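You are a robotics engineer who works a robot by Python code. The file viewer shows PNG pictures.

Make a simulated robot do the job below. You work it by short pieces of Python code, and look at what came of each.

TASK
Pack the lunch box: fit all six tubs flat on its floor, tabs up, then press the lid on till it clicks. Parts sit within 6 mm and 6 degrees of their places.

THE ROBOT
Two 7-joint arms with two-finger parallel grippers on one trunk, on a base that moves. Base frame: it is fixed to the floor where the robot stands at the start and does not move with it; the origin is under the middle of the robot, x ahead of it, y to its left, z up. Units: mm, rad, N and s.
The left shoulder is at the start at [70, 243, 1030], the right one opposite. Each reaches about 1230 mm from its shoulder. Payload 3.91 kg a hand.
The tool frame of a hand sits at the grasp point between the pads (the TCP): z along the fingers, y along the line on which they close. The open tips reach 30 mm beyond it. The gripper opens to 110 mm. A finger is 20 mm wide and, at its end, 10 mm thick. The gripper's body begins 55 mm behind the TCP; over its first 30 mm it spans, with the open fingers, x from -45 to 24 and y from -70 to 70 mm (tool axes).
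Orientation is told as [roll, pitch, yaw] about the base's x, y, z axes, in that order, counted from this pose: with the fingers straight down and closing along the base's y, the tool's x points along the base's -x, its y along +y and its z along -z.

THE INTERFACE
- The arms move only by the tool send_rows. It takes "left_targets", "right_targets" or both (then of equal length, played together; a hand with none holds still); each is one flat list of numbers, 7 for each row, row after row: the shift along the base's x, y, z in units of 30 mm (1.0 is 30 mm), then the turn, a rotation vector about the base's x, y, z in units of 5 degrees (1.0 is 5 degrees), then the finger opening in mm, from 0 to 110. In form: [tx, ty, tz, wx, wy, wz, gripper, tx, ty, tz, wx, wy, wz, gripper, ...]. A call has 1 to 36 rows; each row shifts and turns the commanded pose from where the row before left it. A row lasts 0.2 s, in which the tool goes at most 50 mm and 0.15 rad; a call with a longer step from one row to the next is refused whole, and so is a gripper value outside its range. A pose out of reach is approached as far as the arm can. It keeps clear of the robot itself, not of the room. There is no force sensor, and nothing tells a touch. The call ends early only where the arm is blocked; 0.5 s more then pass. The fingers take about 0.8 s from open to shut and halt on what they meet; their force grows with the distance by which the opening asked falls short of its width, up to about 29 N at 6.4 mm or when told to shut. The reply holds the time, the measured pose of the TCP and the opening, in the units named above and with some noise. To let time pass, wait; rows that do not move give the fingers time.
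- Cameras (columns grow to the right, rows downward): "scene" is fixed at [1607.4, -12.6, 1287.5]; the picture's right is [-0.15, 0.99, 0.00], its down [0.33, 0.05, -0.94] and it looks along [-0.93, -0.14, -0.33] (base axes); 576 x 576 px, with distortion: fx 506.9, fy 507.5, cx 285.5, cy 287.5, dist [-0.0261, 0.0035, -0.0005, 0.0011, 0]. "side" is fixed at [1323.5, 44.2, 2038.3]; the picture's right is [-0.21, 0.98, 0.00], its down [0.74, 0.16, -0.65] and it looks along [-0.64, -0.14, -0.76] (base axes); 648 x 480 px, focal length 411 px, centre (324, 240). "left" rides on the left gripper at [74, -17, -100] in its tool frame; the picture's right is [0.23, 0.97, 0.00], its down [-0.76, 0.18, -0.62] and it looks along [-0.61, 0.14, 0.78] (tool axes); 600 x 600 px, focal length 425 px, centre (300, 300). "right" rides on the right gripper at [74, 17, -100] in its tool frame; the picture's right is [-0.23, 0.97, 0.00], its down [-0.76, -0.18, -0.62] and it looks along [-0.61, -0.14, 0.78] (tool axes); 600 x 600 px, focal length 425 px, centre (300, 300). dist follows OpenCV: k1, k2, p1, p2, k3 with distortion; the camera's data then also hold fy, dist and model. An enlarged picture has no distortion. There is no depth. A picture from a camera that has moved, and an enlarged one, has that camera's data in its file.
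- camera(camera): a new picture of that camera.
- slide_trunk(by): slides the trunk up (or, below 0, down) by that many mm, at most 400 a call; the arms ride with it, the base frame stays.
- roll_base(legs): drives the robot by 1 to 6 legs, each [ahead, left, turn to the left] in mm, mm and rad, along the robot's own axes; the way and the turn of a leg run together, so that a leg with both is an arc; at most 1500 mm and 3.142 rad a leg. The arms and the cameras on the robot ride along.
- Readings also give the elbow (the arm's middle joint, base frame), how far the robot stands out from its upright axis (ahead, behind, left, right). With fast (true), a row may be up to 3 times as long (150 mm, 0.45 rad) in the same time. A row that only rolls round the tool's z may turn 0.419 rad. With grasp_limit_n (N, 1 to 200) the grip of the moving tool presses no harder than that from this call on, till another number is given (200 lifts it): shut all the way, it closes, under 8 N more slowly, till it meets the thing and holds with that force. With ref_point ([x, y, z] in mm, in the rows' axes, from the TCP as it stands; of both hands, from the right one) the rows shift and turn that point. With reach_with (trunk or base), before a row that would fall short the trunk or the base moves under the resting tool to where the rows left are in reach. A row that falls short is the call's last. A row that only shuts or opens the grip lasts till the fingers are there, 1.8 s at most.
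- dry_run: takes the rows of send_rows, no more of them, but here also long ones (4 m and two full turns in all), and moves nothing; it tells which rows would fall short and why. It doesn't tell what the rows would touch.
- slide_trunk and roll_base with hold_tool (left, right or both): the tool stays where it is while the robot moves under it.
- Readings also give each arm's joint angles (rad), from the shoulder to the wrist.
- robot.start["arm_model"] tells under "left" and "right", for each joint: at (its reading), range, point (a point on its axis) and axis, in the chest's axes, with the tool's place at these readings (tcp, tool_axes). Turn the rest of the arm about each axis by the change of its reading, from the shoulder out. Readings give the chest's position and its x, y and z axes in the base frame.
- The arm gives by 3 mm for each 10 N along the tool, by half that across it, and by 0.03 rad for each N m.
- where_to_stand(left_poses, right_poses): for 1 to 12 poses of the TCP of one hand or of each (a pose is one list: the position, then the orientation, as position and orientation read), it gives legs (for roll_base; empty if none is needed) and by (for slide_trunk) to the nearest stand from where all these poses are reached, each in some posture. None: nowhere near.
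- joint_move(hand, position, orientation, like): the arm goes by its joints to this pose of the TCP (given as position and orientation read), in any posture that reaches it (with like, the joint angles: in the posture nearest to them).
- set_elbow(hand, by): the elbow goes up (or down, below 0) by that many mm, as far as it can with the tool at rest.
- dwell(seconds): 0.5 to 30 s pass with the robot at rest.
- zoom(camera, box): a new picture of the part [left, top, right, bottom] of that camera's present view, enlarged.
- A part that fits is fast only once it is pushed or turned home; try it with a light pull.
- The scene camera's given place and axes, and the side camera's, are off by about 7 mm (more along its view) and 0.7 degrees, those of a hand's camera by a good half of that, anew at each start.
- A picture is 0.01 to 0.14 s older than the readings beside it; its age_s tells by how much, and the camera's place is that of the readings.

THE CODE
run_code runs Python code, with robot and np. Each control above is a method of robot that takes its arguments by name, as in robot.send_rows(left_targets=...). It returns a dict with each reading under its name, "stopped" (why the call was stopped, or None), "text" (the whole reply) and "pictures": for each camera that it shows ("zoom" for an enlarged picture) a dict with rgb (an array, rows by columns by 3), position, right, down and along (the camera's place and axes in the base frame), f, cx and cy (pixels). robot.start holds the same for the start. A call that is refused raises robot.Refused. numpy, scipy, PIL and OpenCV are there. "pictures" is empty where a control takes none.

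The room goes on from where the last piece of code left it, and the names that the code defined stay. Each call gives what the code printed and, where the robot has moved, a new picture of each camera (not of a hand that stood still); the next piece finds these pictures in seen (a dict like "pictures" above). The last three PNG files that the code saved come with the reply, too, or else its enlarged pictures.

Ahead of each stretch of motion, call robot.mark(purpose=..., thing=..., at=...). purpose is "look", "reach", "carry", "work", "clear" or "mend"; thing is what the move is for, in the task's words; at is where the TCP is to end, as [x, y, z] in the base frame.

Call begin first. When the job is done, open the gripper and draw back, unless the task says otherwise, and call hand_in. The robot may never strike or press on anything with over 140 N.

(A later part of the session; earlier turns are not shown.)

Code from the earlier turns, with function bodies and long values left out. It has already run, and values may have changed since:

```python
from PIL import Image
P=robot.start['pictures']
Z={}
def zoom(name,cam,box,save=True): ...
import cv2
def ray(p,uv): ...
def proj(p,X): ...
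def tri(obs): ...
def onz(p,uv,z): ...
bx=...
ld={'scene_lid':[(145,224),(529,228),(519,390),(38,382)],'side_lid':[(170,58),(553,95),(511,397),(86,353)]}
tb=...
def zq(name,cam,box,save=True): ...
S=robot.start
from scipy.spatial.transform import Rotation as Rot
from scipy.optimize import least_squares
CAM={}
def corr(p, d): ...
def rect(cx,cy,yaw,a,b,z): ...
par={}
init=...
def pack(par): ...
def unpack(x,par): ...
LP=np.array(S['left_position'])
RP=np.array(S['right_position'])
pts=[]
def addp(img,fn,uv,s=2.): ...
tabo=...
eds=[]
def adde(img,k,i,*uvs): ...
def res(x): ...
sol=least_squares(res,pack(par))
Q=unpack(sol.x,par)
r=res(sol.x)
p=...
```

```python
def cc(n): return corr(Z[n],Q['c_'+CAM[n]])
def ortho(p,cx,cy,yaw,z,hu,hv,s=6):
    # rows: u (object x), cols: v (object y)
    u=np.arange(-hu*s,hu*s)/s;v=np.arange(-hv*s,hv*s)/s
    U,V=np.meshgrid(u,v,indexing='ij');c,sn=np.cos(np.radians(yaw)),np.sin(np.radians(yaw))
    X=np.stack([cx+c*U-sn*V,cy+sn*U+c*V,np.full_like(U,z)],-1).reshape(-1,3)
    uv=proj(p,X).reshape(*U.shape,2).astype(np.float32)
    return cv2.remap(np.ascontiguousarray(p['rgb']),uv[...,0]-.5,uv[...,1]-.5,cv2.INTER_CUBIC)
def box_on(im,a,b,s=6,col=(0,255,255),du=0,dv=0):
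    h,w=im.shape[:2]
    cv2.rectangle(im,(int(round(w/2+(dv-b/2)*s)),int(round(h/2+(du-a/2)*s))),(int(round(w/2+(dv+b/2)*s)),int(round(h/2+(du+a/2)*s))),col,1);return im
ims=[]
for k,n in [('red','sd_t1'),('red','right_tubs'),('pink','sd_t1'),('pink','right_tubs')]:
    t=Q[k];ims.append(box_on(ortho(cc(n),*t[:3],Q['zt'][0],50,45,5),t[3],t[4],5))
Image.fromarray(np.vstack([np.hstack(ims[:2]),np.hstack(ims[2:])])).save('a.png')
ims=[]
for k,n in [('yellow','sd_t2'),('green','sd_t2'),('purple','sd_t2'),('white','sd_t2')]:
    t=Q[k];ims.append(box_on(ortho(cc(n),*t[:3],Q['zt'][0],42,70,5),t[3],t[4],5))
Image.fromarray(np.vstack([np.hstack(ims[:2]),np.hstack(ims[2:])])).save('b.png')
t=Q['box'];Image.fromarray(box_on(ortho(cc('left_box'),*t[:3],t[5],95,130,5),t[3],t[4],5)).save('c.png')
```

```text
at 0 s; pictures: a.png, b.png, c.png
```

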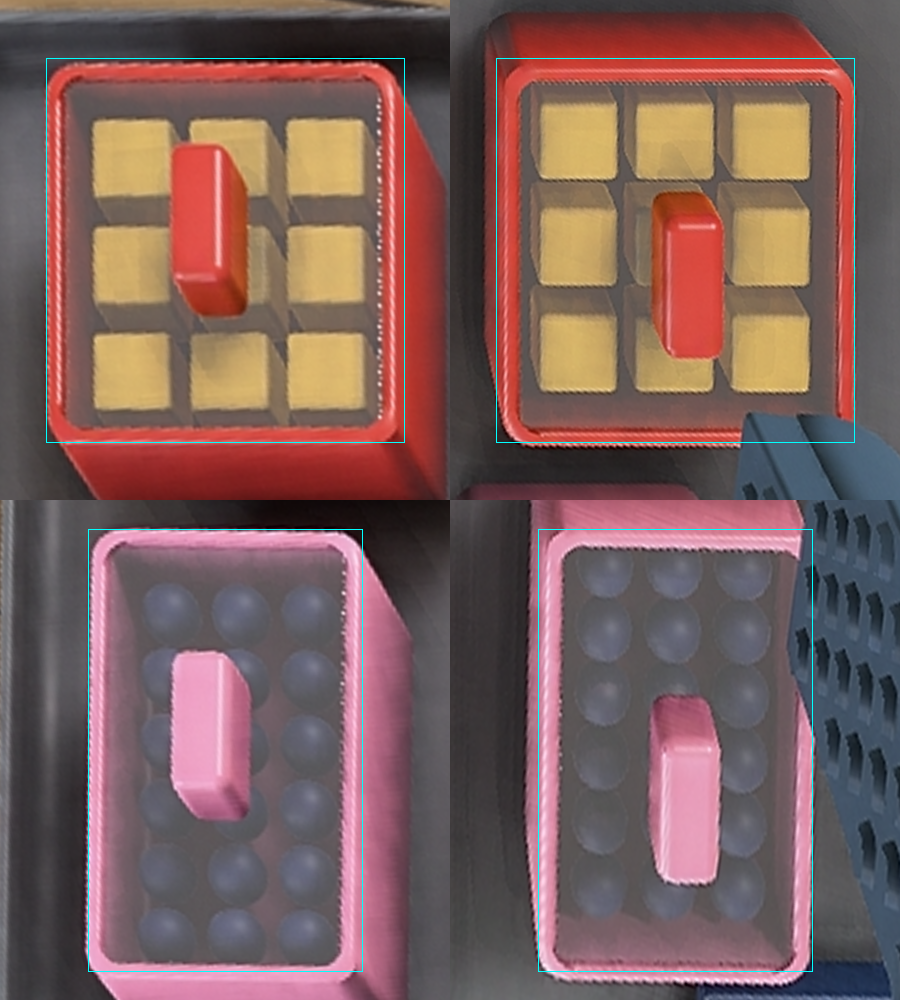

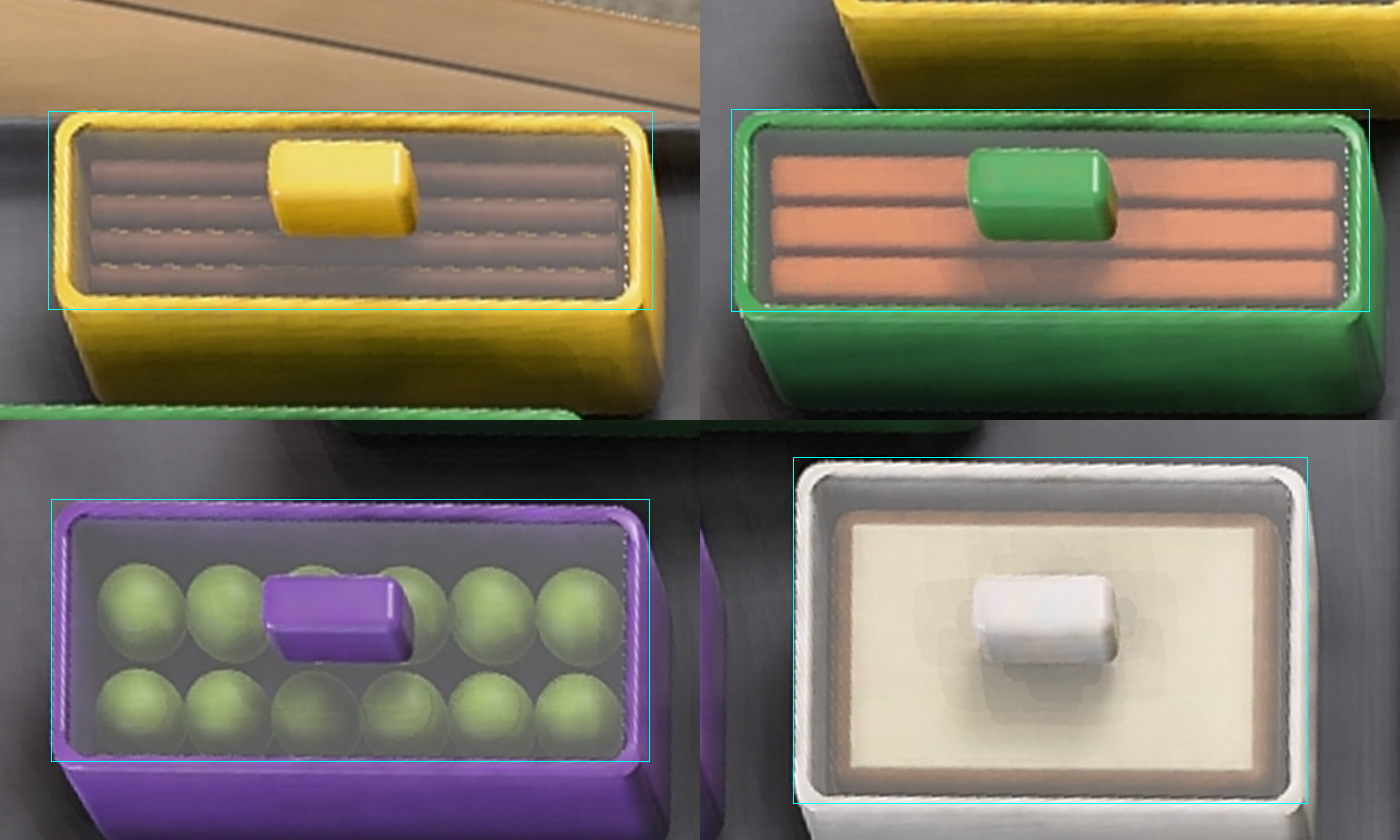

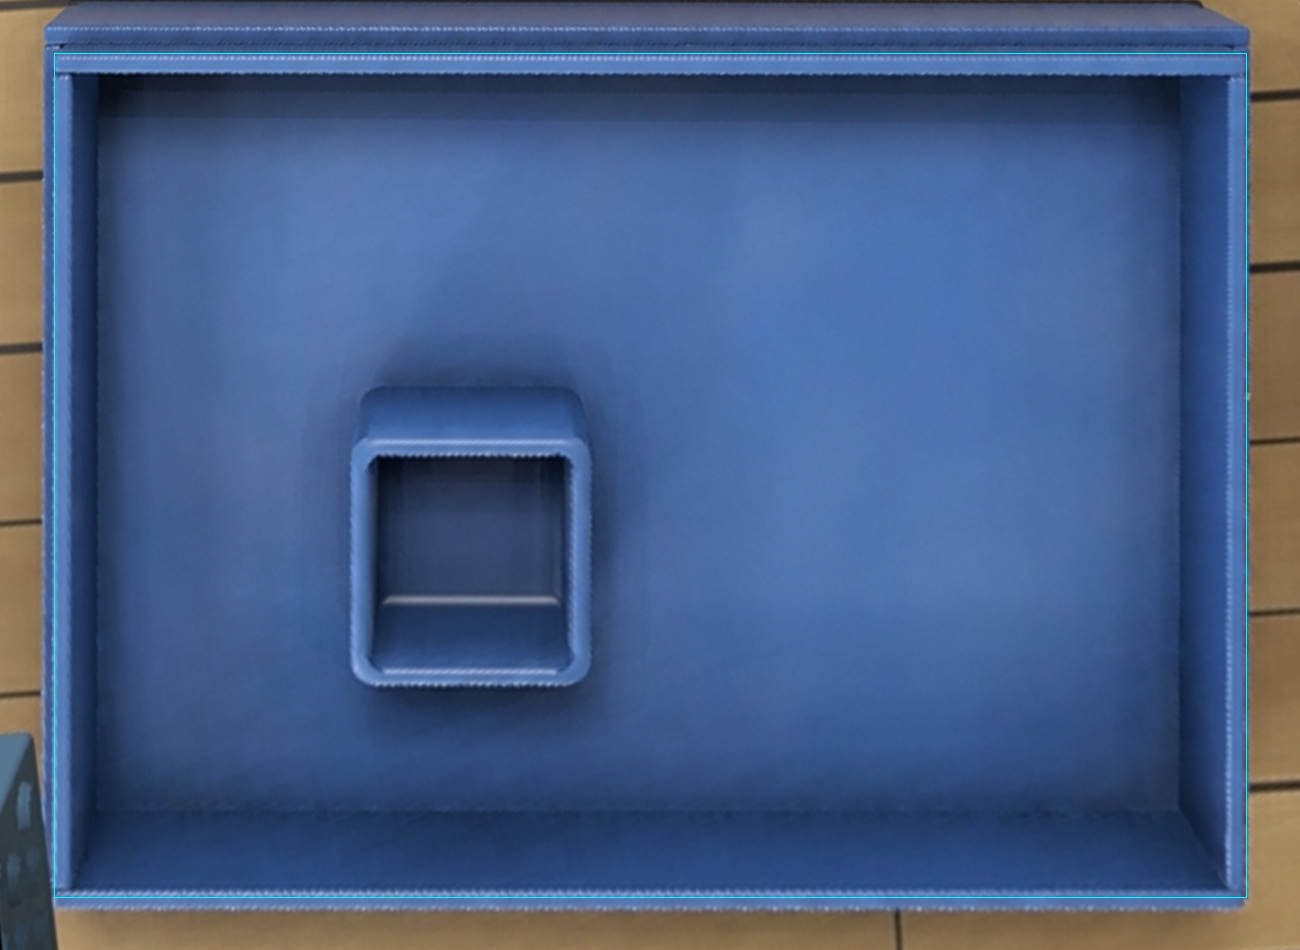

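```python
import itertools
def search(dims,W,H,cell,tol):
    sols=set()
    names=list(dims)
    def ov(a,b): return a[0]<b[2]-1e-6 and b[0]<a[2]-1e-6 and a[1]<b[3]-1e-6 and b[1]<a[3]-1e-6
    def rec(placed,rest):
        if not rest:
            sols.add(tuple(sorted((n,round(r[0]),round(r[1]),round(r[2]),round(r[3])) for n,r in placed if n!='cell')));return
        us=sorted({0}|{r[2] for _,r in placed});vs=sorted({0}|{r[3] for _,r in placed})
        last=[(r[1],r[0]) for n,r in placed if n!='cell']
        for n in rest:
            for a,b in (dims[n],dims[n][::-1]):
                a-=tol;b-=tol
                for u in us:
                    if u+a>W: continue
                    for v in vs:
                        if v+b>H: continue
                        r=(u,v,u+a,v+b)
                        if any(ov(r,q) for _,q in placed): continue
                        # must be supported on both sides
                        if u>0 and not any(abs(q[2]-u)<1e-6 and q[1]<r[3] and r[1]<q[3] for _,q in placed): continue
                        if v>0 and not any(abs(q[3]-v)<1e-6 and q[0]<r[2] and r[0]<q[2] for _,q in placed): continue
                        key=frozenset(placed+[(n,r)])
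                        if key in seenk: continue
                        seenk.add(key)
                        rec(placed+[(n,r)],[m for m in rest if m!=n])
    seenk=set()
    rec([('cell',cell)],names);return sols
dims={'red':(75.5,70),'pink':(88.5,53.5),'yellow':(119,39),'green':(126,39.5),'purple':(118.5,52.5),'white':(102,68)}
for tol in (0,2,3.5):
    s=search(dims,163,231.4,(73,55.8,123,103.8),tol);print(tol,len(s))
    for x in sorted(s)[:14]:print(x)
```

```text
0 5
(('green', 0, 102, 40, 228), ('pink', 68, 0, 156, 54), ('purple', 40, 174, 158, 226), ('red', 40, 104, 115, 174), ('white', 0, 0, 68, 102), ('yellow', 123, 54, 162, 172))
(('green', 70, 104, 110, 230), ('pink', 110, 119, 163, 208), ('purple', 0, 0, 118, 52), ('red', 0, 52, 70, 128), ('white', 0, 128, 68, 230), ('yellow', 123, 0, 162, 119))
(('green', 70, 104, 110, 230), ('pink', 110, 119, 163, 208), ('purple', 0, 0, 118, 52), ('red', 0, 154, 70, 230), ('white', 0, 52, 68, 154), ('yellow', 123, 0, 162, 119))
(('green', 123, 0, 162, 126), ('pink', 109, 126, 162, 214), ('purple', 0, 0, 118, 52), ('red', 0, 52, 70, 128), ('white', 0, 128, 68, 230), ('yellow', 70, 104, 109, 223))
(('green', 123, 0, 162, 126), ('pink', 109, 126, 162, 214), ('purple', 0, 0, 118, 52), ('red', 0, 154, 70, 230), ('white', 0, 52, 68, 154), ('yellow', 70, 104, 109, 223))
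2 10
(('green', 0, 100, 38, 224), ('pink', 66, 0, 152, 52), ('purple', 38, 172, 154, 222), ('red', 38, 104, 111, 172), ('white', 0, 0, 66, 100), ('yellow', 123, 52, 160, 168))
(('green', 0, 100, 38, 224), ('pink', 66, 0, 152, 52), ('purple', 38, 177, 154, 228), ('red', 38, 104, 106, 177), ('white', 0, 0, 66, 100), ('yellow', 123, 52, 160, 168))
(('green', 68, 104, 106, 228), ('pink', 106, 117, 157, 204), ('purple', 0, 0, 116, 50), ('red', 0, 50, 68, 124), ('white', 0, 124, 66, 224), ('yellow', 123, 0, 160, 117))
(('green', 68, 104, 106, 228), ('pink', 106, 117, 157, 204), ('purple', 0, 0, 116, 50), ('red', 0, 150, 68, 224), ('white', 0, 50, 66, 150), ('yellow', 123, 0, 160, 117))
(('green', 74, 104, 111, 228), ('pink', 111, 117, 162, 204), ('purple', 0, 0, 116, 50), ('red', 0, 150, 74, 218), ('white', 0, 50, 66, 150), ('yellow', 123, 0, 160, 117))
(('green', 123, 0, 160, 124), ('pink', 105, 124, 156, 210), ('purple', 0, 0, 116, 50), ('red', 0, 50, 68, 124), ('white', 0, 124, 66, 224), ('yellow', 68, 104, 105, 221))
(('green', 123, 0, 160, 124), ('pink', 105, 124, 156, 210), ('purple', 0, 0, 116, 50), ('red', 0, 150, 68, 224), ('white', 0, 50, 66, 150), ('yellow', 68, 104, 105, 221))
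(('green', 123, 0, 160, 124), ('pink', 110, 124, 162, 210), ('purple', 0, 0, 116, 50), ('red', 0, 150, 74, 218), ('white', 0, 50, 66, 150), ('yellow', 74, 104, 110, 221))
(('green', 123, 52, 160, 176), ('pink', 66, 0, 152, 52), ('purple', 37, 176, 154, 226), ('red', 37, 104, 110, 172), ('white', 0, 0, 66, 100), ('yellow', 0, 100, 37, 217))
(('green', 123, 52, 160, 176), ('pink', 66, 0, 152, 52), ('purple', 37, 177, 154, 228), ('red', 37, 104, 105, 177), ('white', 0, 0, 66, 100), ('yellow', 0, 100, 37, 217))
3.5 29
(('green', 0, 0, 122, 36), ('pink', 0, 104, 85, 154), ('purple', 98, 116, 148, 230), ('red', 0, 36, 72, 102), ('white', 0, 154, 98, 218), ('yellow', 123, 0, 158, 116))
(('green', 0, 0, 122, 36), ('pink', 0, 108, 85, 158), ('purple', 98, 116, 148, 230), ('red', 0, 36, 66, 108), ('white', 0, 158, 98, 222), ('yellow', 123, 0, 158, 116))
(('green', 0, 0, 122, 36), ('pink', 0, 168, 85, 218), ('purple', 98, 116, 148, 230), ('red', 0, 36, 72, 102), ('white', 0, 104, 98, 168), ('yellow', 123, 0, 158, 116))
(('green', 0, 0, 122, 36), ('pink', 0, 172, 85, 222), ('purple', 98, 116, 148, 230), ('red', 0, 36, 66, 108), ('white', 0, 108, 98, 172), ('yellow', 123, 0, 158, 116))
(('green', 0, 0, 122, 36), ('pink', 49, 116, 134, 166), ('purple', 0, 102, 49, 218), ('red', 0, 36, 72, 102), ('white', 49, 166, 148, 230), ('yellow', 123, 0, 158, 116))
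(('green', 0, 0, 122, 36), ('pink', 49, 116, 134, 166), ('purple', 0, 108, 49, 223), ('red', 0, 36, 66, 108), ('white', 49, 166, 148, 230), ('yellow', 123, 0, 158, 116))
(('green', 0, 0, 122, 36), ('pink', 49, 180, 134, 230), ('purple', 0, 102, 49, 218), ('red', 0, 36, 72, 102), ('white', 49, 116, 148, 180), ('yellow', 123, 0, 158, 116))
(('green', 0, 0, 122, 36), ('pink', 49, 180, 134, 230), ('purple', 0, 108, 49, 223), ('red', 0, 36, 66, 108), ('white', 49, 116, 148, 180), ('yellow', 123, 0, 158, 116))
(('green', 0, 98, 36, 221), ('pink', 64, 0, 150, 50), ('purple', 36, 170, 151, 219), ('red', 36, 104, 108, 170), ('white', 0, 0, 64, 98), ('yellow', 123, 50, 158, 166))
(('green', 0, 98, 36, 221), ('pink', 64, 0, 150, 50), ('purple', 36, 176, 151, 225), ('red', 36, 104, 102, 176), ('white', 0, 0, 64, 98), ('yellow', 123, 50, 158, 166))
(('green', 66, 104, 102, 226), ('pink', 0, 0, 85, 50), ('purple', 102, 116, 152, 230), ('red', 0, 50, 66, 122), ('white', 0, 122, 64, 220), ('yellow', 123, 0, 158, 116))
(('green', 66, 104, 102, 226), ('pink', 0, 0, 85, 50), ('purple', 102, 116, 152, 230), ('red', 0, 148, 66, 220), ('white', 0, 50, 64, 148), ('yellow', 123, 0, 158, 116))
(('green', 66, 104, 102, 226), ('pink', 102, 116, 152, 200), ('purple', 0, 0, 115, 49), ('red', 0, 49, 66, 121), ('white', 0, 121, 64, 220), ('yellow', 123, 0, 158, 116))
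(('green', 66, 104, 102, 226), ('pink', 102, 116, 152, 200), ('purple', 0, 0, 115, 49), ('red', 0, 148, 66, 220), ('white', 0, 49, 64, 148), ('yellow', 123, 0, 158, 116))
at 0 s; pictures: none, as the robot has not moved
```

```python
def plane(p,O,eu,ev,u0,u1,v0,v1,s=6,grid=10,lab=True):
    u=u0+(np.arange(int((u1-u0)*s))+.5)/s;v=v0+(np.arange(int((v1-v0)*s))+.5)/s
    U,V=np.meshgrid(u,v,indexing='ij')
    X=np.array(O)+U[...,None]*np.array(eu)+V[...,None]*np.array(ev)
    uv=proj(p,X.reshape(-1,3)).reshape(*U.shape,2).astype(np.float32)
    im=cv2.remap(np.ascontiguousarray(p['rgb']),uv[...,0]-.5,uv[...,1]-.5,cv2.INTER_CUBIC)
    if grid:
        for a in np.arange(np.ceil(u0/grid)*grid,u1,grid):
            y=int((a-u0)*s);cv2.line(im,(0,y),(12,y),(255,255,0),1);cv2.putText(im,'%d'%a,(14,y+4),0,.38,(255,255,0),1)
        for a in np.arange(np.ceil(v0/grid)*grid,v1,grid):
            x=int((a-v0)*s);cv2.line(im,(x,0),(x,10),(255,255,0),1);cv2.putText(im,'%d'%a,(x-10,22),0,.35,(255,255,0),1)
    return im
def ax(yaw):
    c,s=np.cos(np.radians(yaw)),np.sin(np.radians(yaw));return np.array([c,s,0]),np.array([-s,c,0])
DN=np.array([0,0,-1.])
t=Q['box'];eu,ev=ax(t[2])
a=plane(cc('sb1'),np.array([t[0],t[1],0])+eu*(t[3]/2),DN,ev,-915,-825,-130,10,5)
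b=plane(cc('sb1'),np.array([t[0],t[1],0])-eu*(t[3]/2-3.5),DN,ev,-895,-825,-130,10,5)
Image.fromarray(np.vstack([a,b])).save('a.png')
t=Q['white'];eu,ev=ax(t[2])
a=plane(cc('sc_t2'),np.array([t[0],t[1],0])+eu*(t[3]/2),DN,ev,-895,-835,-65,65,6)
b=plane(cc('sc_t2'),np.array([t[0],t[1],0])+eu*5.5,DN,ev,-910,-870,-65,65,6)
Image.fromarray(np.vstack([a,b])).save('b.png')
t=Q['lid'];eu,ev=ax(t[2])
a=plane(cc('scene_lid'),np.array([t[0],t[1],0])+eu*(t[3]/2),DN,ev,-900,-825,-135,135,4)
b=plane(cc('scene_lid'),np.array([t[0],t[1],0])+eu*7,DN,ev,-925,-875,-135,135,4)
Image.fromarray(np.vstack([a,b])).save('c.png')
```

```text
at 0 s; pictures: a.png, b.png, c.png
```

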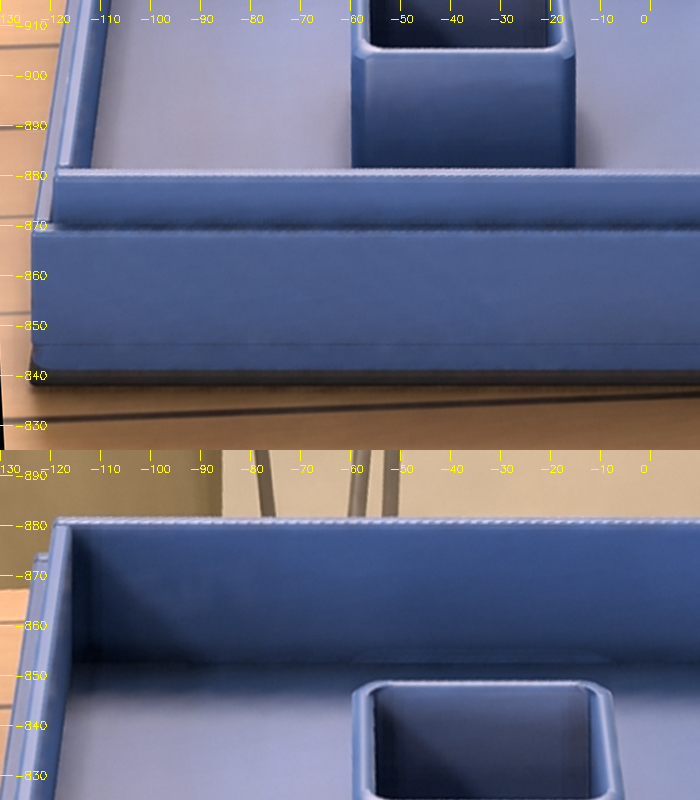

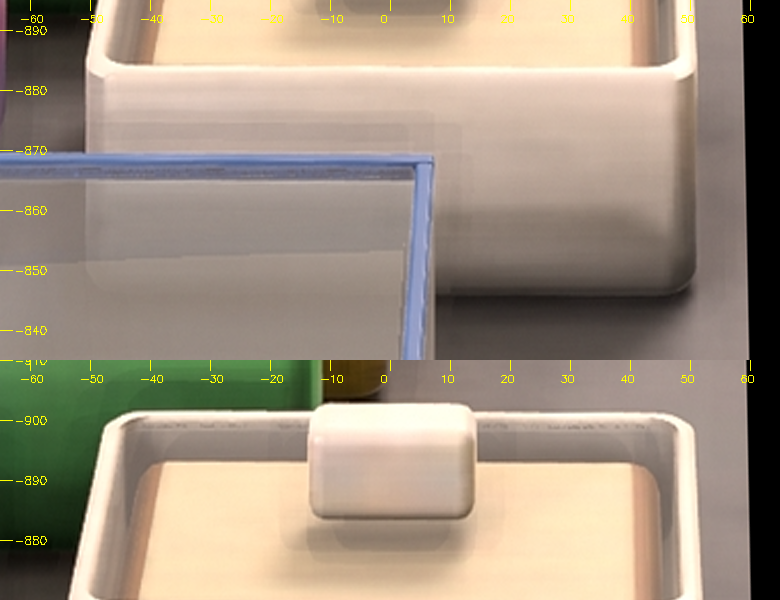

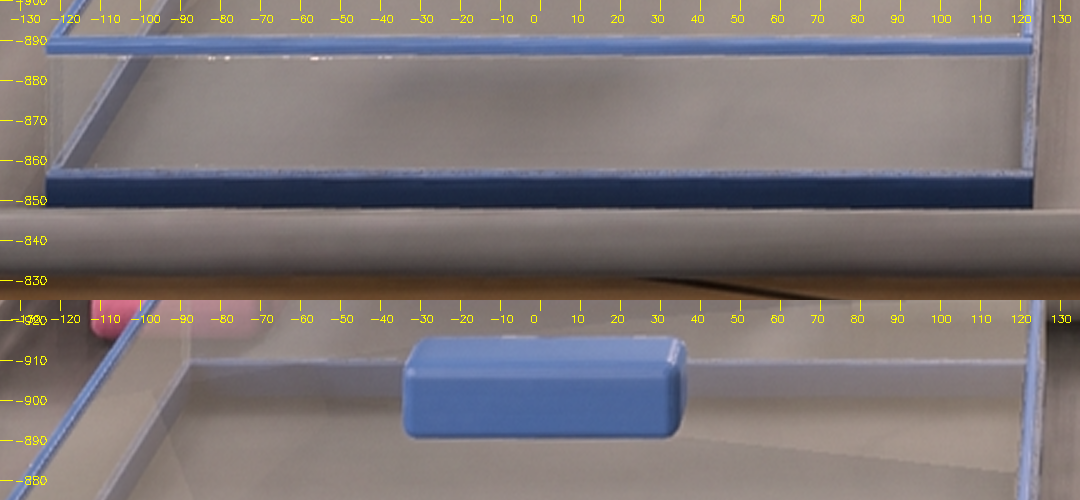

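```python
zq('sd_left','side',[440,300,648,480])
R0=np.diag([-1.,1,-1])
def Rof(o): return Rot.from_euler('xyz',o).as_matrix()@R0
def Ryaw(y): return Rof([0,0,np.radians(y)])
cmd={'left':[np.array(S['left_position']),Rof([0,0,0]),110.],'right':[np.array(S['right_position']),Rof([0,0,0]),110.]}
def rows_from(c,seq):
    p,R,g=c;out=[]
    for q,Rq,gq in seq:
        out+=list((q-p)/30)+list(np.degrees(Rot.from_matrix(Rq@R.T).as_rotvec())/5)+[float(gq)]
        p,R=q,Rq
    return [float(x) for x in out]
seq=[(np.array(p,float),Ryaw(y),30) for p,y in [((827,-402,915),8),((800,45,920),-6.6),((810,220,920),-6.6),((812,-283,915),-82)]]
print(robot.dry_run(right_targets=rows_from(cmd['right'],seq))['text'])
seq=[(np.array(p,float),Ryaw(y),30) for p,y in [((812,-283,915),-82),((710,200,920),-96.6),((825,130,920),-96.6),((970,-248,922),-82),((764,139,945),-96.6)]]
print(robot.dry_run(right_targets=rows_from(cmd['right'],seq))['text'])
seq=[(np.array(p,float),Ryaw(y),30) for p,y in [((812,-283,915),98),((710,200,920),83.4),((825,130,920),83.4),((970,-248,922),98),((764,139,945),83.4)]]
print(robot.dry_run(right_targets=rows_from(cmd['right'],seq))['text'])
```

```text
right hand would fall short: row 2, 3, 4 (row 2: joint 1, 2 at its end (1 is at the shoulder); short by 169.0 mm and 0.105 rad; another posture of the arm reaches the last pose; with reach_with the robot looks for a place from which the rows are in reach)
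right hand would fall short: row 2, 3, 4, 5 (row 2: joint 1, 2 at its end (1 is at the shoulder); short by 301.0 mm and 0.157 rad; another posture of the arm reaches the last pose; with reach_with the robot looks for a place from which the rows are in reach)
right hand would fall short: row 2, 3, 4, 5 (row 2: joint 1, 2 at its end (1 is at the shoulder); short by 302.0 mm and 0.157 rad; another posture of the arm reaches the last pose; with reach_with the robot looks for a place from which the rows are in reach)
at 0 s; pictures: scene, side, sd_left.png
```

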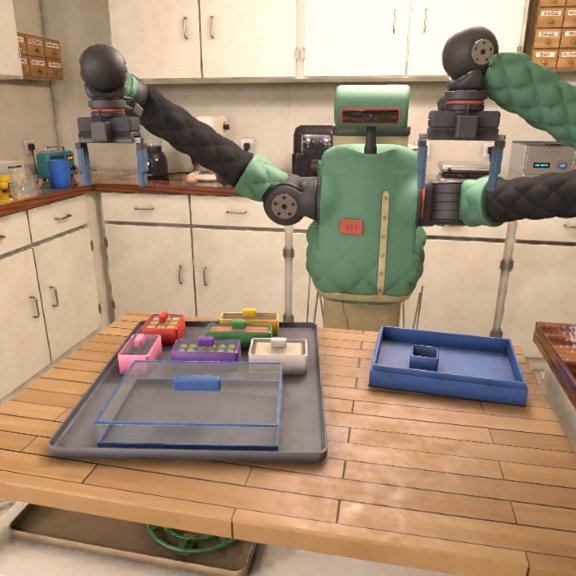

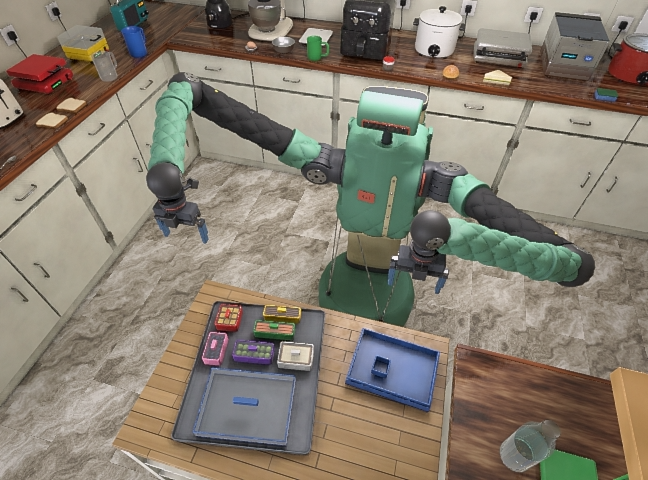

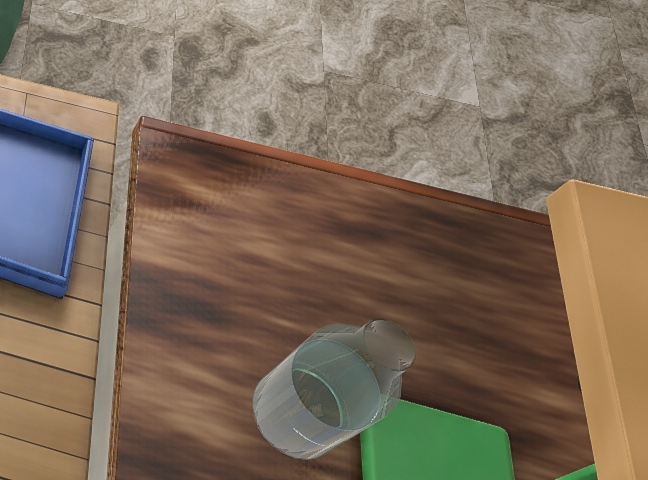

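```python
AM=S['arm_model']
CP=np.array(S['chest position']);CA=np.array(S['chest axes'])
def fk(h,q,cp=CP,ca=CA,allp=False):
    m=AM[h];T=np.eye(4);ps=[]
    for i in range(7):
        a=np.array(m['axis'][i]);a/=np.linalg.norm(a);p=np.array(m['point'][i])
        ps.append(cp+ca.T@(T[:3,:3]@p+T[:3,3]))
        R=Rot.from_rotvec(a*(q[i]-m['at'][i])).as_matrix();M=np.eye(4);M[:3,:3]=R;M[:3,3]=p-R@p;T=T@M
    pos=cp+ca.T@(T[:3,:3]@np.array(m['tcp'])+T[:3,3]);R=ca.T@T[:3,:3]@np.array(m['tool_axes']).T
    return (pos,R,ps) if allp else (pos,R)
for h in('left','right'): print(fk(h,S[h+'_joint angles'],allp=True))
def tst(h,L):
    seq=[(np.array(p,float),Ryaw(y),30) for p,y in L]
    print(h,robot.dry_run(**{h+'_targets':rows_from(cmd[h],seq)})['text'])
tst('left',[((812,-283,960),8),((827,-402,915),8),((800,45,920),-6.6),((810,220,920),-6.6),((812,-283,915),-82)])
tst('left',[((812,-283,915),-82),((710,200,920),-96.6),((825,130,920),-96.6),((970,-248,922),-82),((764,139,945),-96.6)])
tst('left',[((812,-283,915),98),((710,200,920),83.4),((825,130,920),83.4),((970,-248,922),98),((764,139,945),83.4)])
```

```text
(array([ 659.39,  144.18, 1185.49]), array([[-1.  ,  0.  ,  0.01],
       [ 0.  ,  1.  ,  0.  ],
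       [-0.01,  0.  , -1.  ]]), [array([  69.21,  155.5 , 1029.31]), array([  69.21,  242.1 , 1029.38]), array([ 190.64,  345.22, 1060.06]), array([ 491.96,  559.25, 1150.28]), array([ 566.53,  437.  , 1230.32]), array([ 657.99,  144.12, 1375.51]), array([ 658.35,  144.11, 1320.5 ])])
(array([ 623.81, -515.27, 1173.39]), array([[-1.  , -0.  ,  0.01],
       [-0.  ,  1.  , -0.  ],
       [-0.01, -0.  , -1.  ]]), [array([  69.21, -156.3 , 1029.32]), array([  69.21, -242.9 , 1029.35]), array([  83.96, -378.53, 1117.18]), array([ 154.06, -687.1 , 1328.18]), array([ 312.1 , -651.29, 1353.66]), array([ 622.85, -515.09, 1363.32]), array([ 623.19, -515.14, 1308.31])])
left left hand would fall short: row 5 (row 5: joint 7 at its end (1 is at the shoulder); short by 129.0 mm and 0.349 rad; another posture of the arm reaches the last pose; with reach_with the robot looks for a place from which the rows are in reach)
left left hand would fall short: row 1, 2, 3, 4, 5 (row 1: joint 7 at its end (1 is at the shoulder); short by 99.0 mm and 0.279 rad; another posture of the arm reaches the last pose; with reach_with the robot looks for a place from which the rows are in reach)
left every row is in reach
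at 0 s; pictures: scene, side
```

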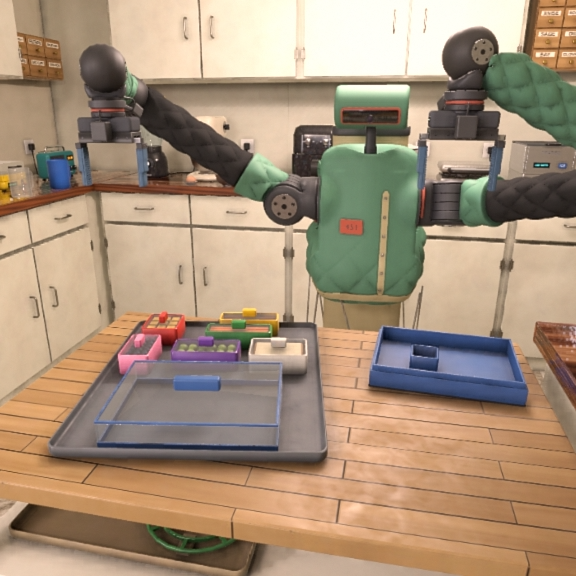

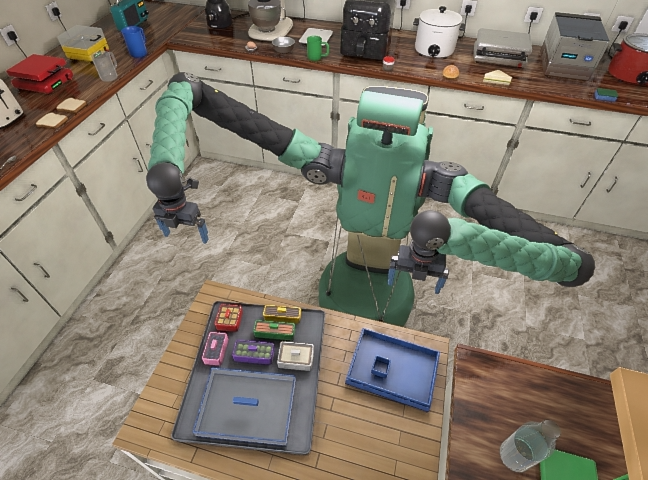

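```python
tst('left',[((796,-155,975),98),((720,85,920),83.4),((727,-244,915),98),((720,200,920),83.4),((828,-402,915),8),((790,45,920),-6.6),((717,-401,915),8),((717,-401,985),8),((770,170,920),-6.6)])
from scipy.spatial.transform import Slerp
def smoothpath(W,r=25):
    W=[np.array(w,float) for w in W];pts=[W[0]]
    for i in range(1,len(W)-1):
        a,b,c=W[i-1],W[i],W[i+1]
        ri=r[i-1] if hasattr(r,'__len__') else r
        la=np.linalg.norm(a-b);lc=np.linalg.norm(c-b)
        p0=b+(a-b)/la*min(ri,la*(.5 if i>1 else .9));p2=b+(c-b)/lc*min(ri*2,lc*.5) if la<lc else b+(c-b)/lc*min(ri,lc*(.5 if i<len(W)-2 else .9))
        if la>=lc: p0=b+(a-b)/la*min(ri*2,la*.5)
        for t in np.linspace(0,1,15): pts.append((1-t)**2*p0+2*t*(1-t)*b+t*t*p2)
    pts.append(W[-1]);pts=np.array(pts)
    s=np.r_[0,np.cumsum(np.linalg.norm(np.diff(pts,axis=0),axis=1))]
    return pts,s
def ease(t,a=.3):
    t=np.clip(t,0,1);v=1/(1-a)
    return np.where(t<a,v*t*t/(2*a),np.where(t>1-a,1-v*(1-t)**2/(2*a),v*(t-a/2)))
def plan(W,R1=None,g=None,vmax=42,r=25,rwin=(0,1),gwin=(0,1),c=None,nmin=2,a=.3):
    p,R,g0=c or cmd['left']
    R1=R if R1 is None else R1;g=g0 if g is None else g
    pts,s=smoothpath([p]+list(W),r)
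    rv=Rot.from_matrix(R1@R.T).as_rotvec();ang=np.linalg.norm(rv)
    n=int(max(nmin,np.ceil(s[-1]/(1-a)/vmax),np.ceil(ang/.8/.14/(rwin[1]-rwin[0]))))
    seq=[]
    for i in range(1,n+1):
        t=i/n;d=float(ease(t,a))*s[-1]
        q=np.array([np.interp(d,s,pts[:,k]) for k in range(3)])
        fr=float(ease((t-rwin[0])/(rwin[1]-rwin[0]),.2));fg=np.clip((t-gwin[0])/(gwin[1]-gwin[0]),0,1)
        seq.append((q,Rot.from_rotvec(rv*fr).as_matrix()@R,g0+(g-g0)*fg))
    return seq
LOG=[]
def go(seq,**kw):
    global last
    r=robot.send_rows(left_targets=rows_from(cmd['left'],seq),**kw);last=r
    cmd['left']=list(seq[-1])
    p=np.array(r['left_position']);R=Rof(r['left_orientation'])
    print('rows',len(seq),'stopped',r['stopped'],'t',r['time_s'],'pos',p,'err',p-seq[-1][0],'roterr deg',np.degrees(Rot.from_matrix(R@seq[-1][1].T).as_rotvec()),'gap',r['left_finger_gap'],'q',r['left_joint angles'],'elbow',r['left_elbow'],'chest',r['chest position'])
    LOG.append(r);return r
seq=plan([(796,-155.2,1030),(796,-155.2,960)],Ryaw(97.7),36,r=50,rwin=(0,.9))
print(len(seq));print(robot.dry_run(left_targets=rows_from(cmd['left'],seq))['text'])
robot.mark(purpose='reach',thing='white tub',at=[796,-155,915])
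r=go(seq);print(r['text'])
```

```text
left every row is in reach
17
every row is in reach
rows 17 stopped None t 4.4 pos [ 793.9 -153.9  961.9] err [-2.1  1.3  1.9] roterr deg [-0.03 -0.18 -0.07] gap 36.1 q [1.866, 0.194, -1.724, 1.463, -1.283, 1.501, -0.202] elbow [585.7, 312.2, 1180.1] chest [8.2, -4.2, 1028.1]
time_s: 4.4
left_position: [793.9, -153.9, 961.9]
left_orientation: [-0.003, 0.001, 1.704]
left_finger_gap: 36.1
left_joint angles: [1.866, 0.194, -1.724, 1.463, -1.283, 1.501, -0.202]
left_elbow: [585.7, 312.2, 1180.1]
right_position: [634.8, -517.7, 1168.0]
right_orientation: [0.002, 0.0, 0.0]
right_finger_gap: 110.1
right_joint angles: [-0.164, 2.155, 0.393, 1.81, 2.169, -1.595, 0.415]
right_elbow: [154.6, -686.3, 1331.5]
left joints allow a turn about the tool's z of: [2.793, -3.665]
trunk travel left (down, up): [-475.0, 465.0]
robot x, y, heading: [-1.7, -0.2, -0.0]
stands out: [853.0, 270.0, 388.0, 788.0]
chest position: [8.2, -4.2, 1028.1]
chest axes: [[1.0, 0.0, -0.0088], [0.0, 1.0, 0.0041], [0.0088, -0.0041, 1.0]]
at 4 s; pictures: scene, left, side
```

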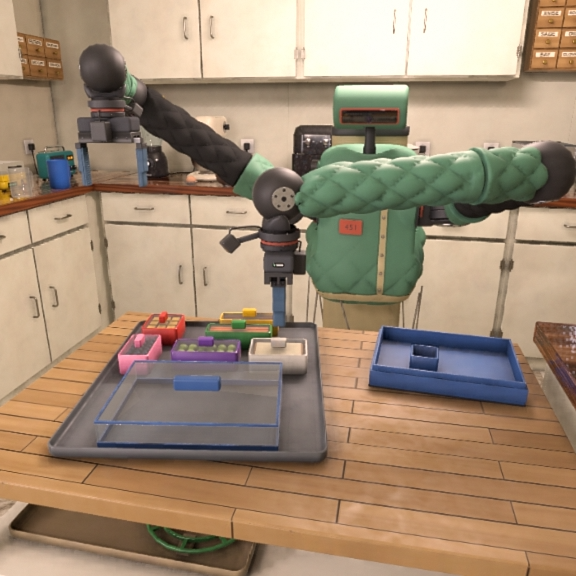

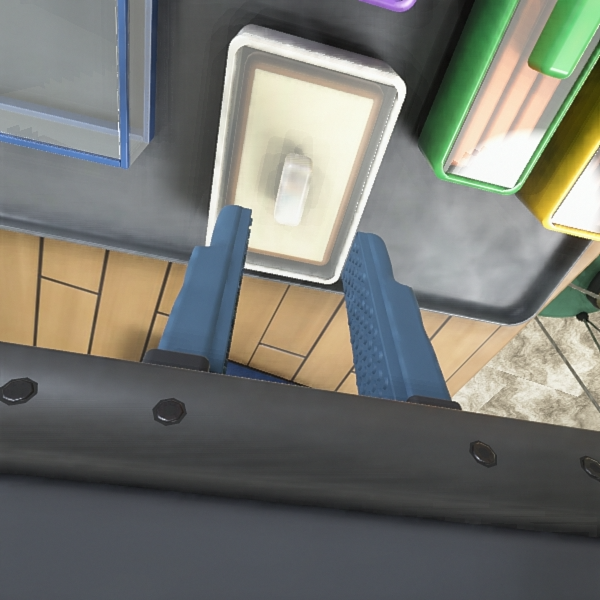

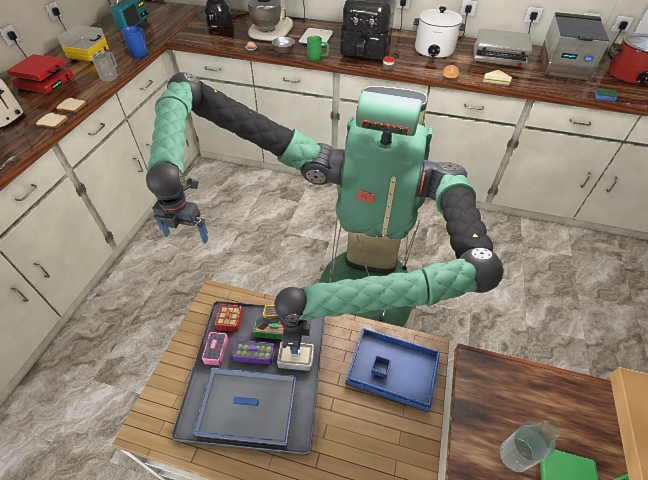

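```python
for i in range(5):
    r=robot.camera(camera='left');print({k:r[k] for k in r if k in('time_s','left_position','left_orientation','left_finger_gap')},r['pictures']['left']['position'])
print(r['text'])
def zz(name,cam,box,save=True):
    r=robot.zoom(camera=cam,box=[int(b) for b in box]);p=r['pictures']['zoom'];Z[name]=p;CAM[name]=cam
    if save: Image.fromarray(p['rgb']).save(name+'.png')
    return r
r=zz('w1','left',[165,10,455,300]);print(r['text'])
zz('w1sc','scene',[232,285,328,381]);zz('w1sd','side',[240,305,348,385]);
```

```text
{} [ 820.5 -224.7 1063.8]
{} [ 820.5 -224.7 1063.8]
{} [ 820.5 -224.7 1063.8]
{} [ 820.5 -224.7 1063.8]
{} [ 820.5 -224.7 1063.8]
taken
2.07 times; it has an f, cx and cy of its own
at 4 s; pictures: w1.png, w1sc.png, w1sd.png
```

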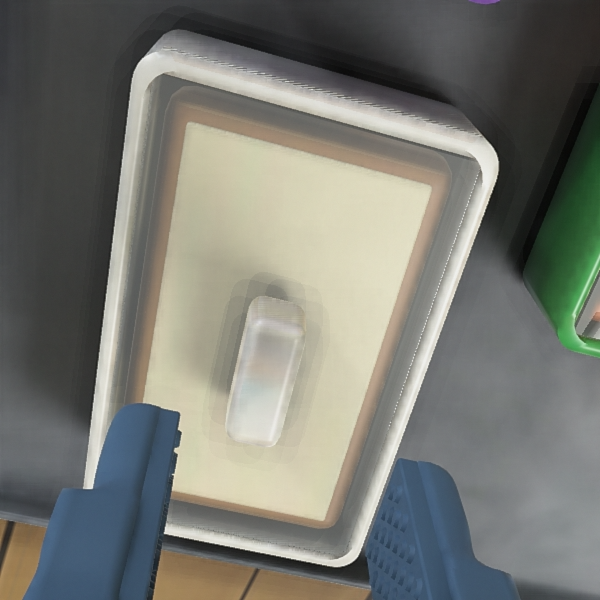

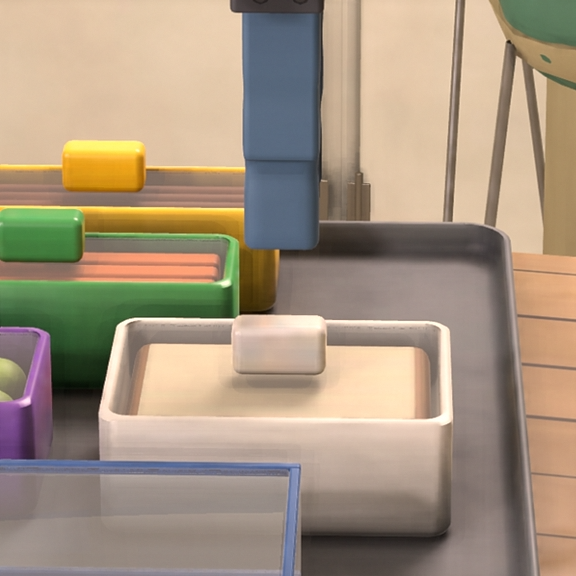

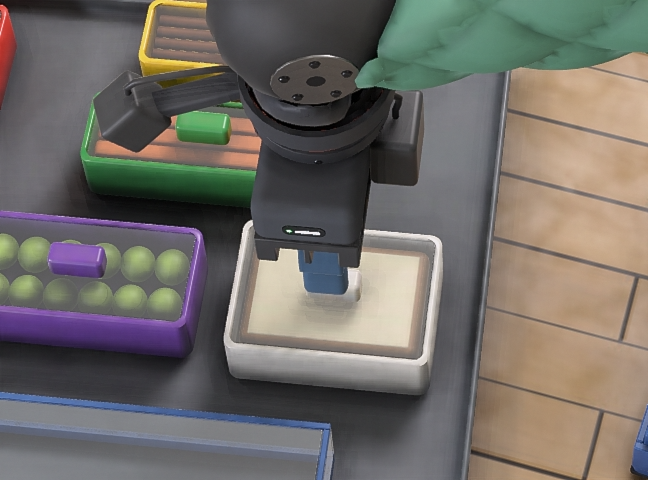

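```python
def showrect(n,t,z,hu,hv,s=6,p=None):
    p=p or cc(n);eu,ev=ax(t[2])
    im=plane(p,[t[0],t[1],z],eu,ev,-hu,hu,-hv,hv,s)
    return box_on(im,t[3],t[4],s)
Image.fromarray(showrect('w1',Q['white'],883,45,62,8)).save('a.png')
zz('g1','left',[400,0,600,240],False);zz('l1','left',[0,0,200,200],False);zz('f1','left',[190,170,430,410],True)
Image.fromarray(np.hstack([Z['g1']['rgb'],Z['l1']['rgb']])).save('b.png')
Lp=np.array(last['left_position']);Lr=Rof(last['left_orientation'])
for n in('w1sc','w1sd'): print(n,proj(cc(n),[Lp+Lr@np.array([x,-28,30]) for x in(10,-10)]))
print(proj(cc('f1'),[Lp+Lr@np.array([10,y,30]) for y in(-28,-18,18,28)]))
```

```text
w1sc [[245.04 251.67]
 [315.22 252.34]]
w1sd [[304.83 291.32]
 [346.18 294.87]]
[[ 95.8   69.47]
 [169.05  85.13]
 [421.4  139.04]
 [488.5  153.38]]
at 4 s; pictures: a.png, f1.png, b.png
```

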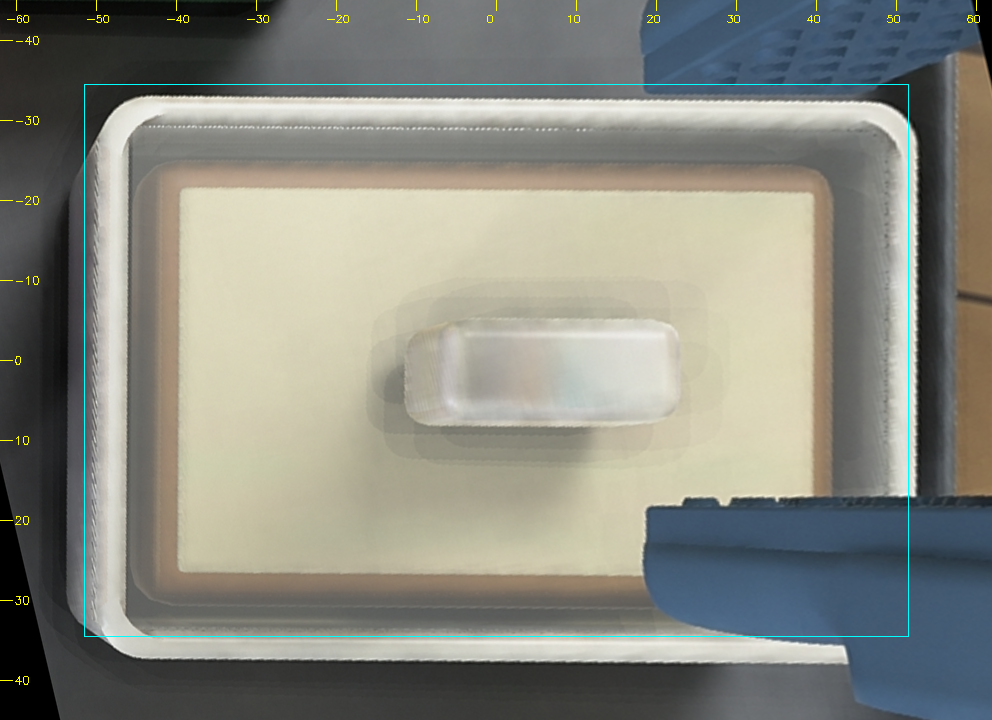

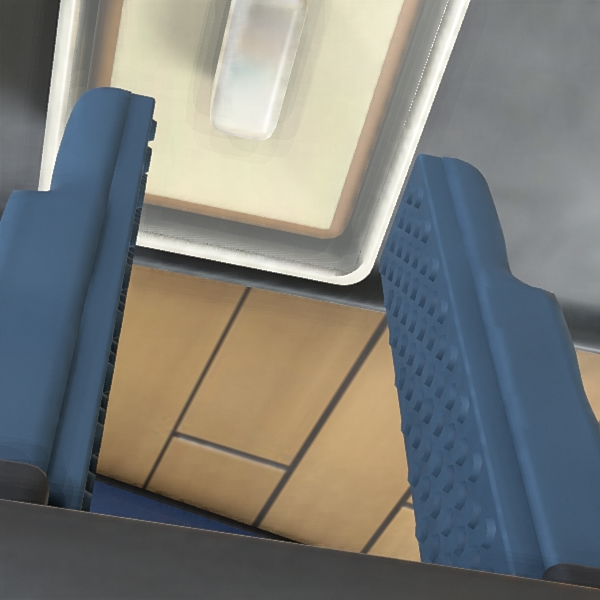

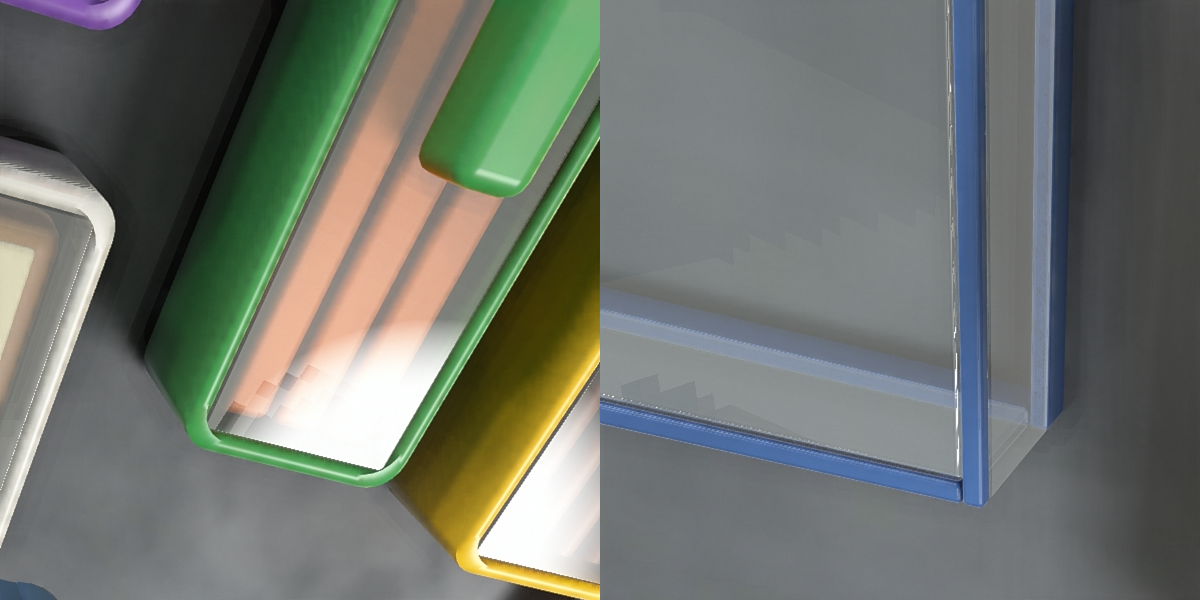

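```python
VIEW={n:(0 if n in('left_box','lb1','lb2') else 1) for n in Z if CAM[n]=='left'}
for k in('v0','v1'): Q[k]=np.zeros(6)
Q['w']=np.array([3.3]);Q['boxw']=np.array([3.6]);Q['cell']=np.array([16.2,-35.9,50,48,881.])
def cq(n,q):
    p=corr(Z[n],q['c_'+CAM[n]])
    if n in VIEW and 'v%d'%VIEW[n] in q: p=corr(p,q['v%d'%VIEW[n]])
    return p
def cc(n): return cq(n,Q)
def shape(k,q):
    # returns centre x,y,yaw,a,b,ztop,wall,bevel
    if k=='box': return (*q['box'],q['boxw'][0],.8)
    if k=='lid': return (*q['lid'],3.,.6)
    if k=='cell':
        b=q['box'];eu,ev=ax(b[2]);c=q['cell'];o=np.array([b[0],b[1],0])+eu*c[0]+ev*c[1]
        return (o[0],o[1],b[2],c[2],c[3],c[4],3.5,1.3)
    if '@' in k:
        t=q[k.split('@')[0]];s=q[k];return (s[0],s[1],s[2],t[3],t[4],s[3],q['w'][0],1.3)
    return (*q[k],q['zt'][0],q['w'][0],1.3)
def edge3(sh,i,inner,campos):
    cx,cy,yaw,a,b,z,w,rho=sh;eu,ev=ax(yaw)
    n,e,h,l=[(-eu,ev,a/2,b/2),(ev,eu,b/2,a/2),(eu,ev,a/2,b/2),(-ev,eu,b/2,a/2)][i]
    O=np.array([cx,cy,z-rho])+n*(h-(w-rho if inner else rho));sg=-1 if inner else 1
    d=O-campos;d-=e*(d@e);d/=np.linalg.norm(d);m=np.cross(e,d)
    if m@n*sg<0:m=-m
    return O+m*rho,e,m,l
FEAT={'white':[1/3,1/3,1/3],'red':[1,-.5,-.5],'pink':[1,-.3,0],'yellow':[.6,.5,-1],'green':[-.6,1,-.3],'purple':[.4,-1,.8],'box':[-.7,.2,.7],'lid':[-1,0,1],'cell':[.3,.3,.4]}
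def detect(n,k,i,inner,ts,rng=1.5,q=None,feat=None,half=3):
    q=q or Q;p=cq(n,q);O,e,m,l=edge3(shape(k,q),i,inner,p['position']);out=[]
    F=(Z[n]['rgb'].astype(np.float32)@np.array(feat or FEAT[k.split('@')[0]],np.float32))
    dist=np.linalg.norm(O-p['position']);st=dist/p['f']/3
    ds=np.arange(-rng-6*st,rng+6*st,st)
    from scipy.ndimage import gaussian_filter1d as gf
    for t in ts:
        tt=t*l+np.linspace(-half,half,15)
        X=O+tt[:,None,None]*e+ds[None,:,None]*m
        uv=proj(p,X.reshape(-1,3)).reshape(15,-1,2).astype(np.float32)-.5
        H,W=F.shape
        if uv.min()<1 or uv[...,0].max()>W-2 or uv[...,1].max()>H-2: continue
        pr=cv2.remap(F,uv[...,0],uv[...,1],cv2.INTER_LINEAR).mean(0)
        g=-gf(pr,2.5,order=1);j=np.argmax(g[4:-4])+4
        if j<=4 or j>=len(g)-5 or g[j]<.8: continue
        dj=.5*(g[j-1]-g[j+1])/(g[j-1]-2*g[j]+g[j+1])
        out.append((n,k,i,inner,proj(p,O+t*l*e+(ds[j]+dj*st)*m)[0]))
    return out
def eres(E,q,C=None):
    r=[];C=C or {};cache={}
    for n,k,i,inner,uv in E:
        if n not in C: C[n]=cq(n,q)
        key=(n,k,i,inner)
        if key not in cache:
            O,e,m,l=edge3(shape(k,q),i,inner,C[n]['position']);a,b,c=proj(C[n],[O-e*10,O+e*10,O+m]);d=(b-a)/np.linalg.norm(b-a);nn=np.array([-d[1],d[0]])
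            if nn@(c-a)<0:nn=-nn
            cache[key]=(a,nn)
        a,nn=cache[key];r.append(nn@(uv-a))
    return np.array(r)
def solve(E,free=None,PT=None,sig=1.2,verbose=True):
    global Q
    PT=pts if PT is None else PT
    fr={k:Q[k] for k in (free or Q)}
    def f(x):
        q=dict(Q);q.update(unpack(x,fr));C={n:cq(n,q) for n in set([p[0] for p in PT]+[e[0] for e in E])}
        r=[eres(E,q,C)/sig]+[(proj(C[img],fn(q))[0]-uv)/s for img,fn,uv,s in PT]
        for k in fr:
            if k[:2]=='c_': r.append(q[k]/((1 if k[2:] in('scene','side') else .55)*np.array([.45,.45,.45,4,4,7])))
            elif k[0]=='v' and k[1].isdigit(): r.append(q[k]/np.array([.06,.06,.06,.5,.5,.5]))
            elif k in('w','boxw','cell'): r.append((q[k]-Q[k])/3)
            else: r.append((q[k]-Q[k])/100)
        return np.concatenate(r)
    s=least_squares(f,pack(fr),loss='soft_l1',f_scale=1.5);Q=dict(Q);Q.update(unpack(s.x,fr))
    if verbose:
        for k in fr:print(k,Q[k])
        print('edge rms px',np.sqrt((eres(E,Q)**2).mean()))
for n,uvs in(('w1sc',[(246,250),(319,251)]),('w1sd',[(304,292),(347,295)])):
    for x,uv in zip((10,-10),uvs): addp(n,lambda q,X=Lp+Lr@np.array([x,-28,30]):X,uv,2.)
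addp('l1',lambda q:rect(*q['lid'])[1],(383,507),4)
E0=[(n,k,i,False,uv) for n,k,i,uv in eds]
for n,k,i,uvs in[('w1','white',2,[(125,120),(100,370)]),('w1','white',0,[(478,237),(400,450)]),('w1','white',1,[(200,544),(300,563)]),('g1','green',1,[(260,463),(340,482)]),('g1','green',0,[(470,352),(560,195)])]:
    E0+=[(n,k,i,False,np.array(u,float)) for u in uvs]
solve(E0,sig=3)
```

```text
Traceback (most recent call last):
  File "code18", line 2, in <module>
    VIEW={n:(0 if n in('left_box','lb1','lb2') else 1) for n in Z if CAM[n]=='left'}
                                                                     ~~~^^^
KeyError: 'sd_left'
at 4 s; pictures: none, as the robot has not moved
```

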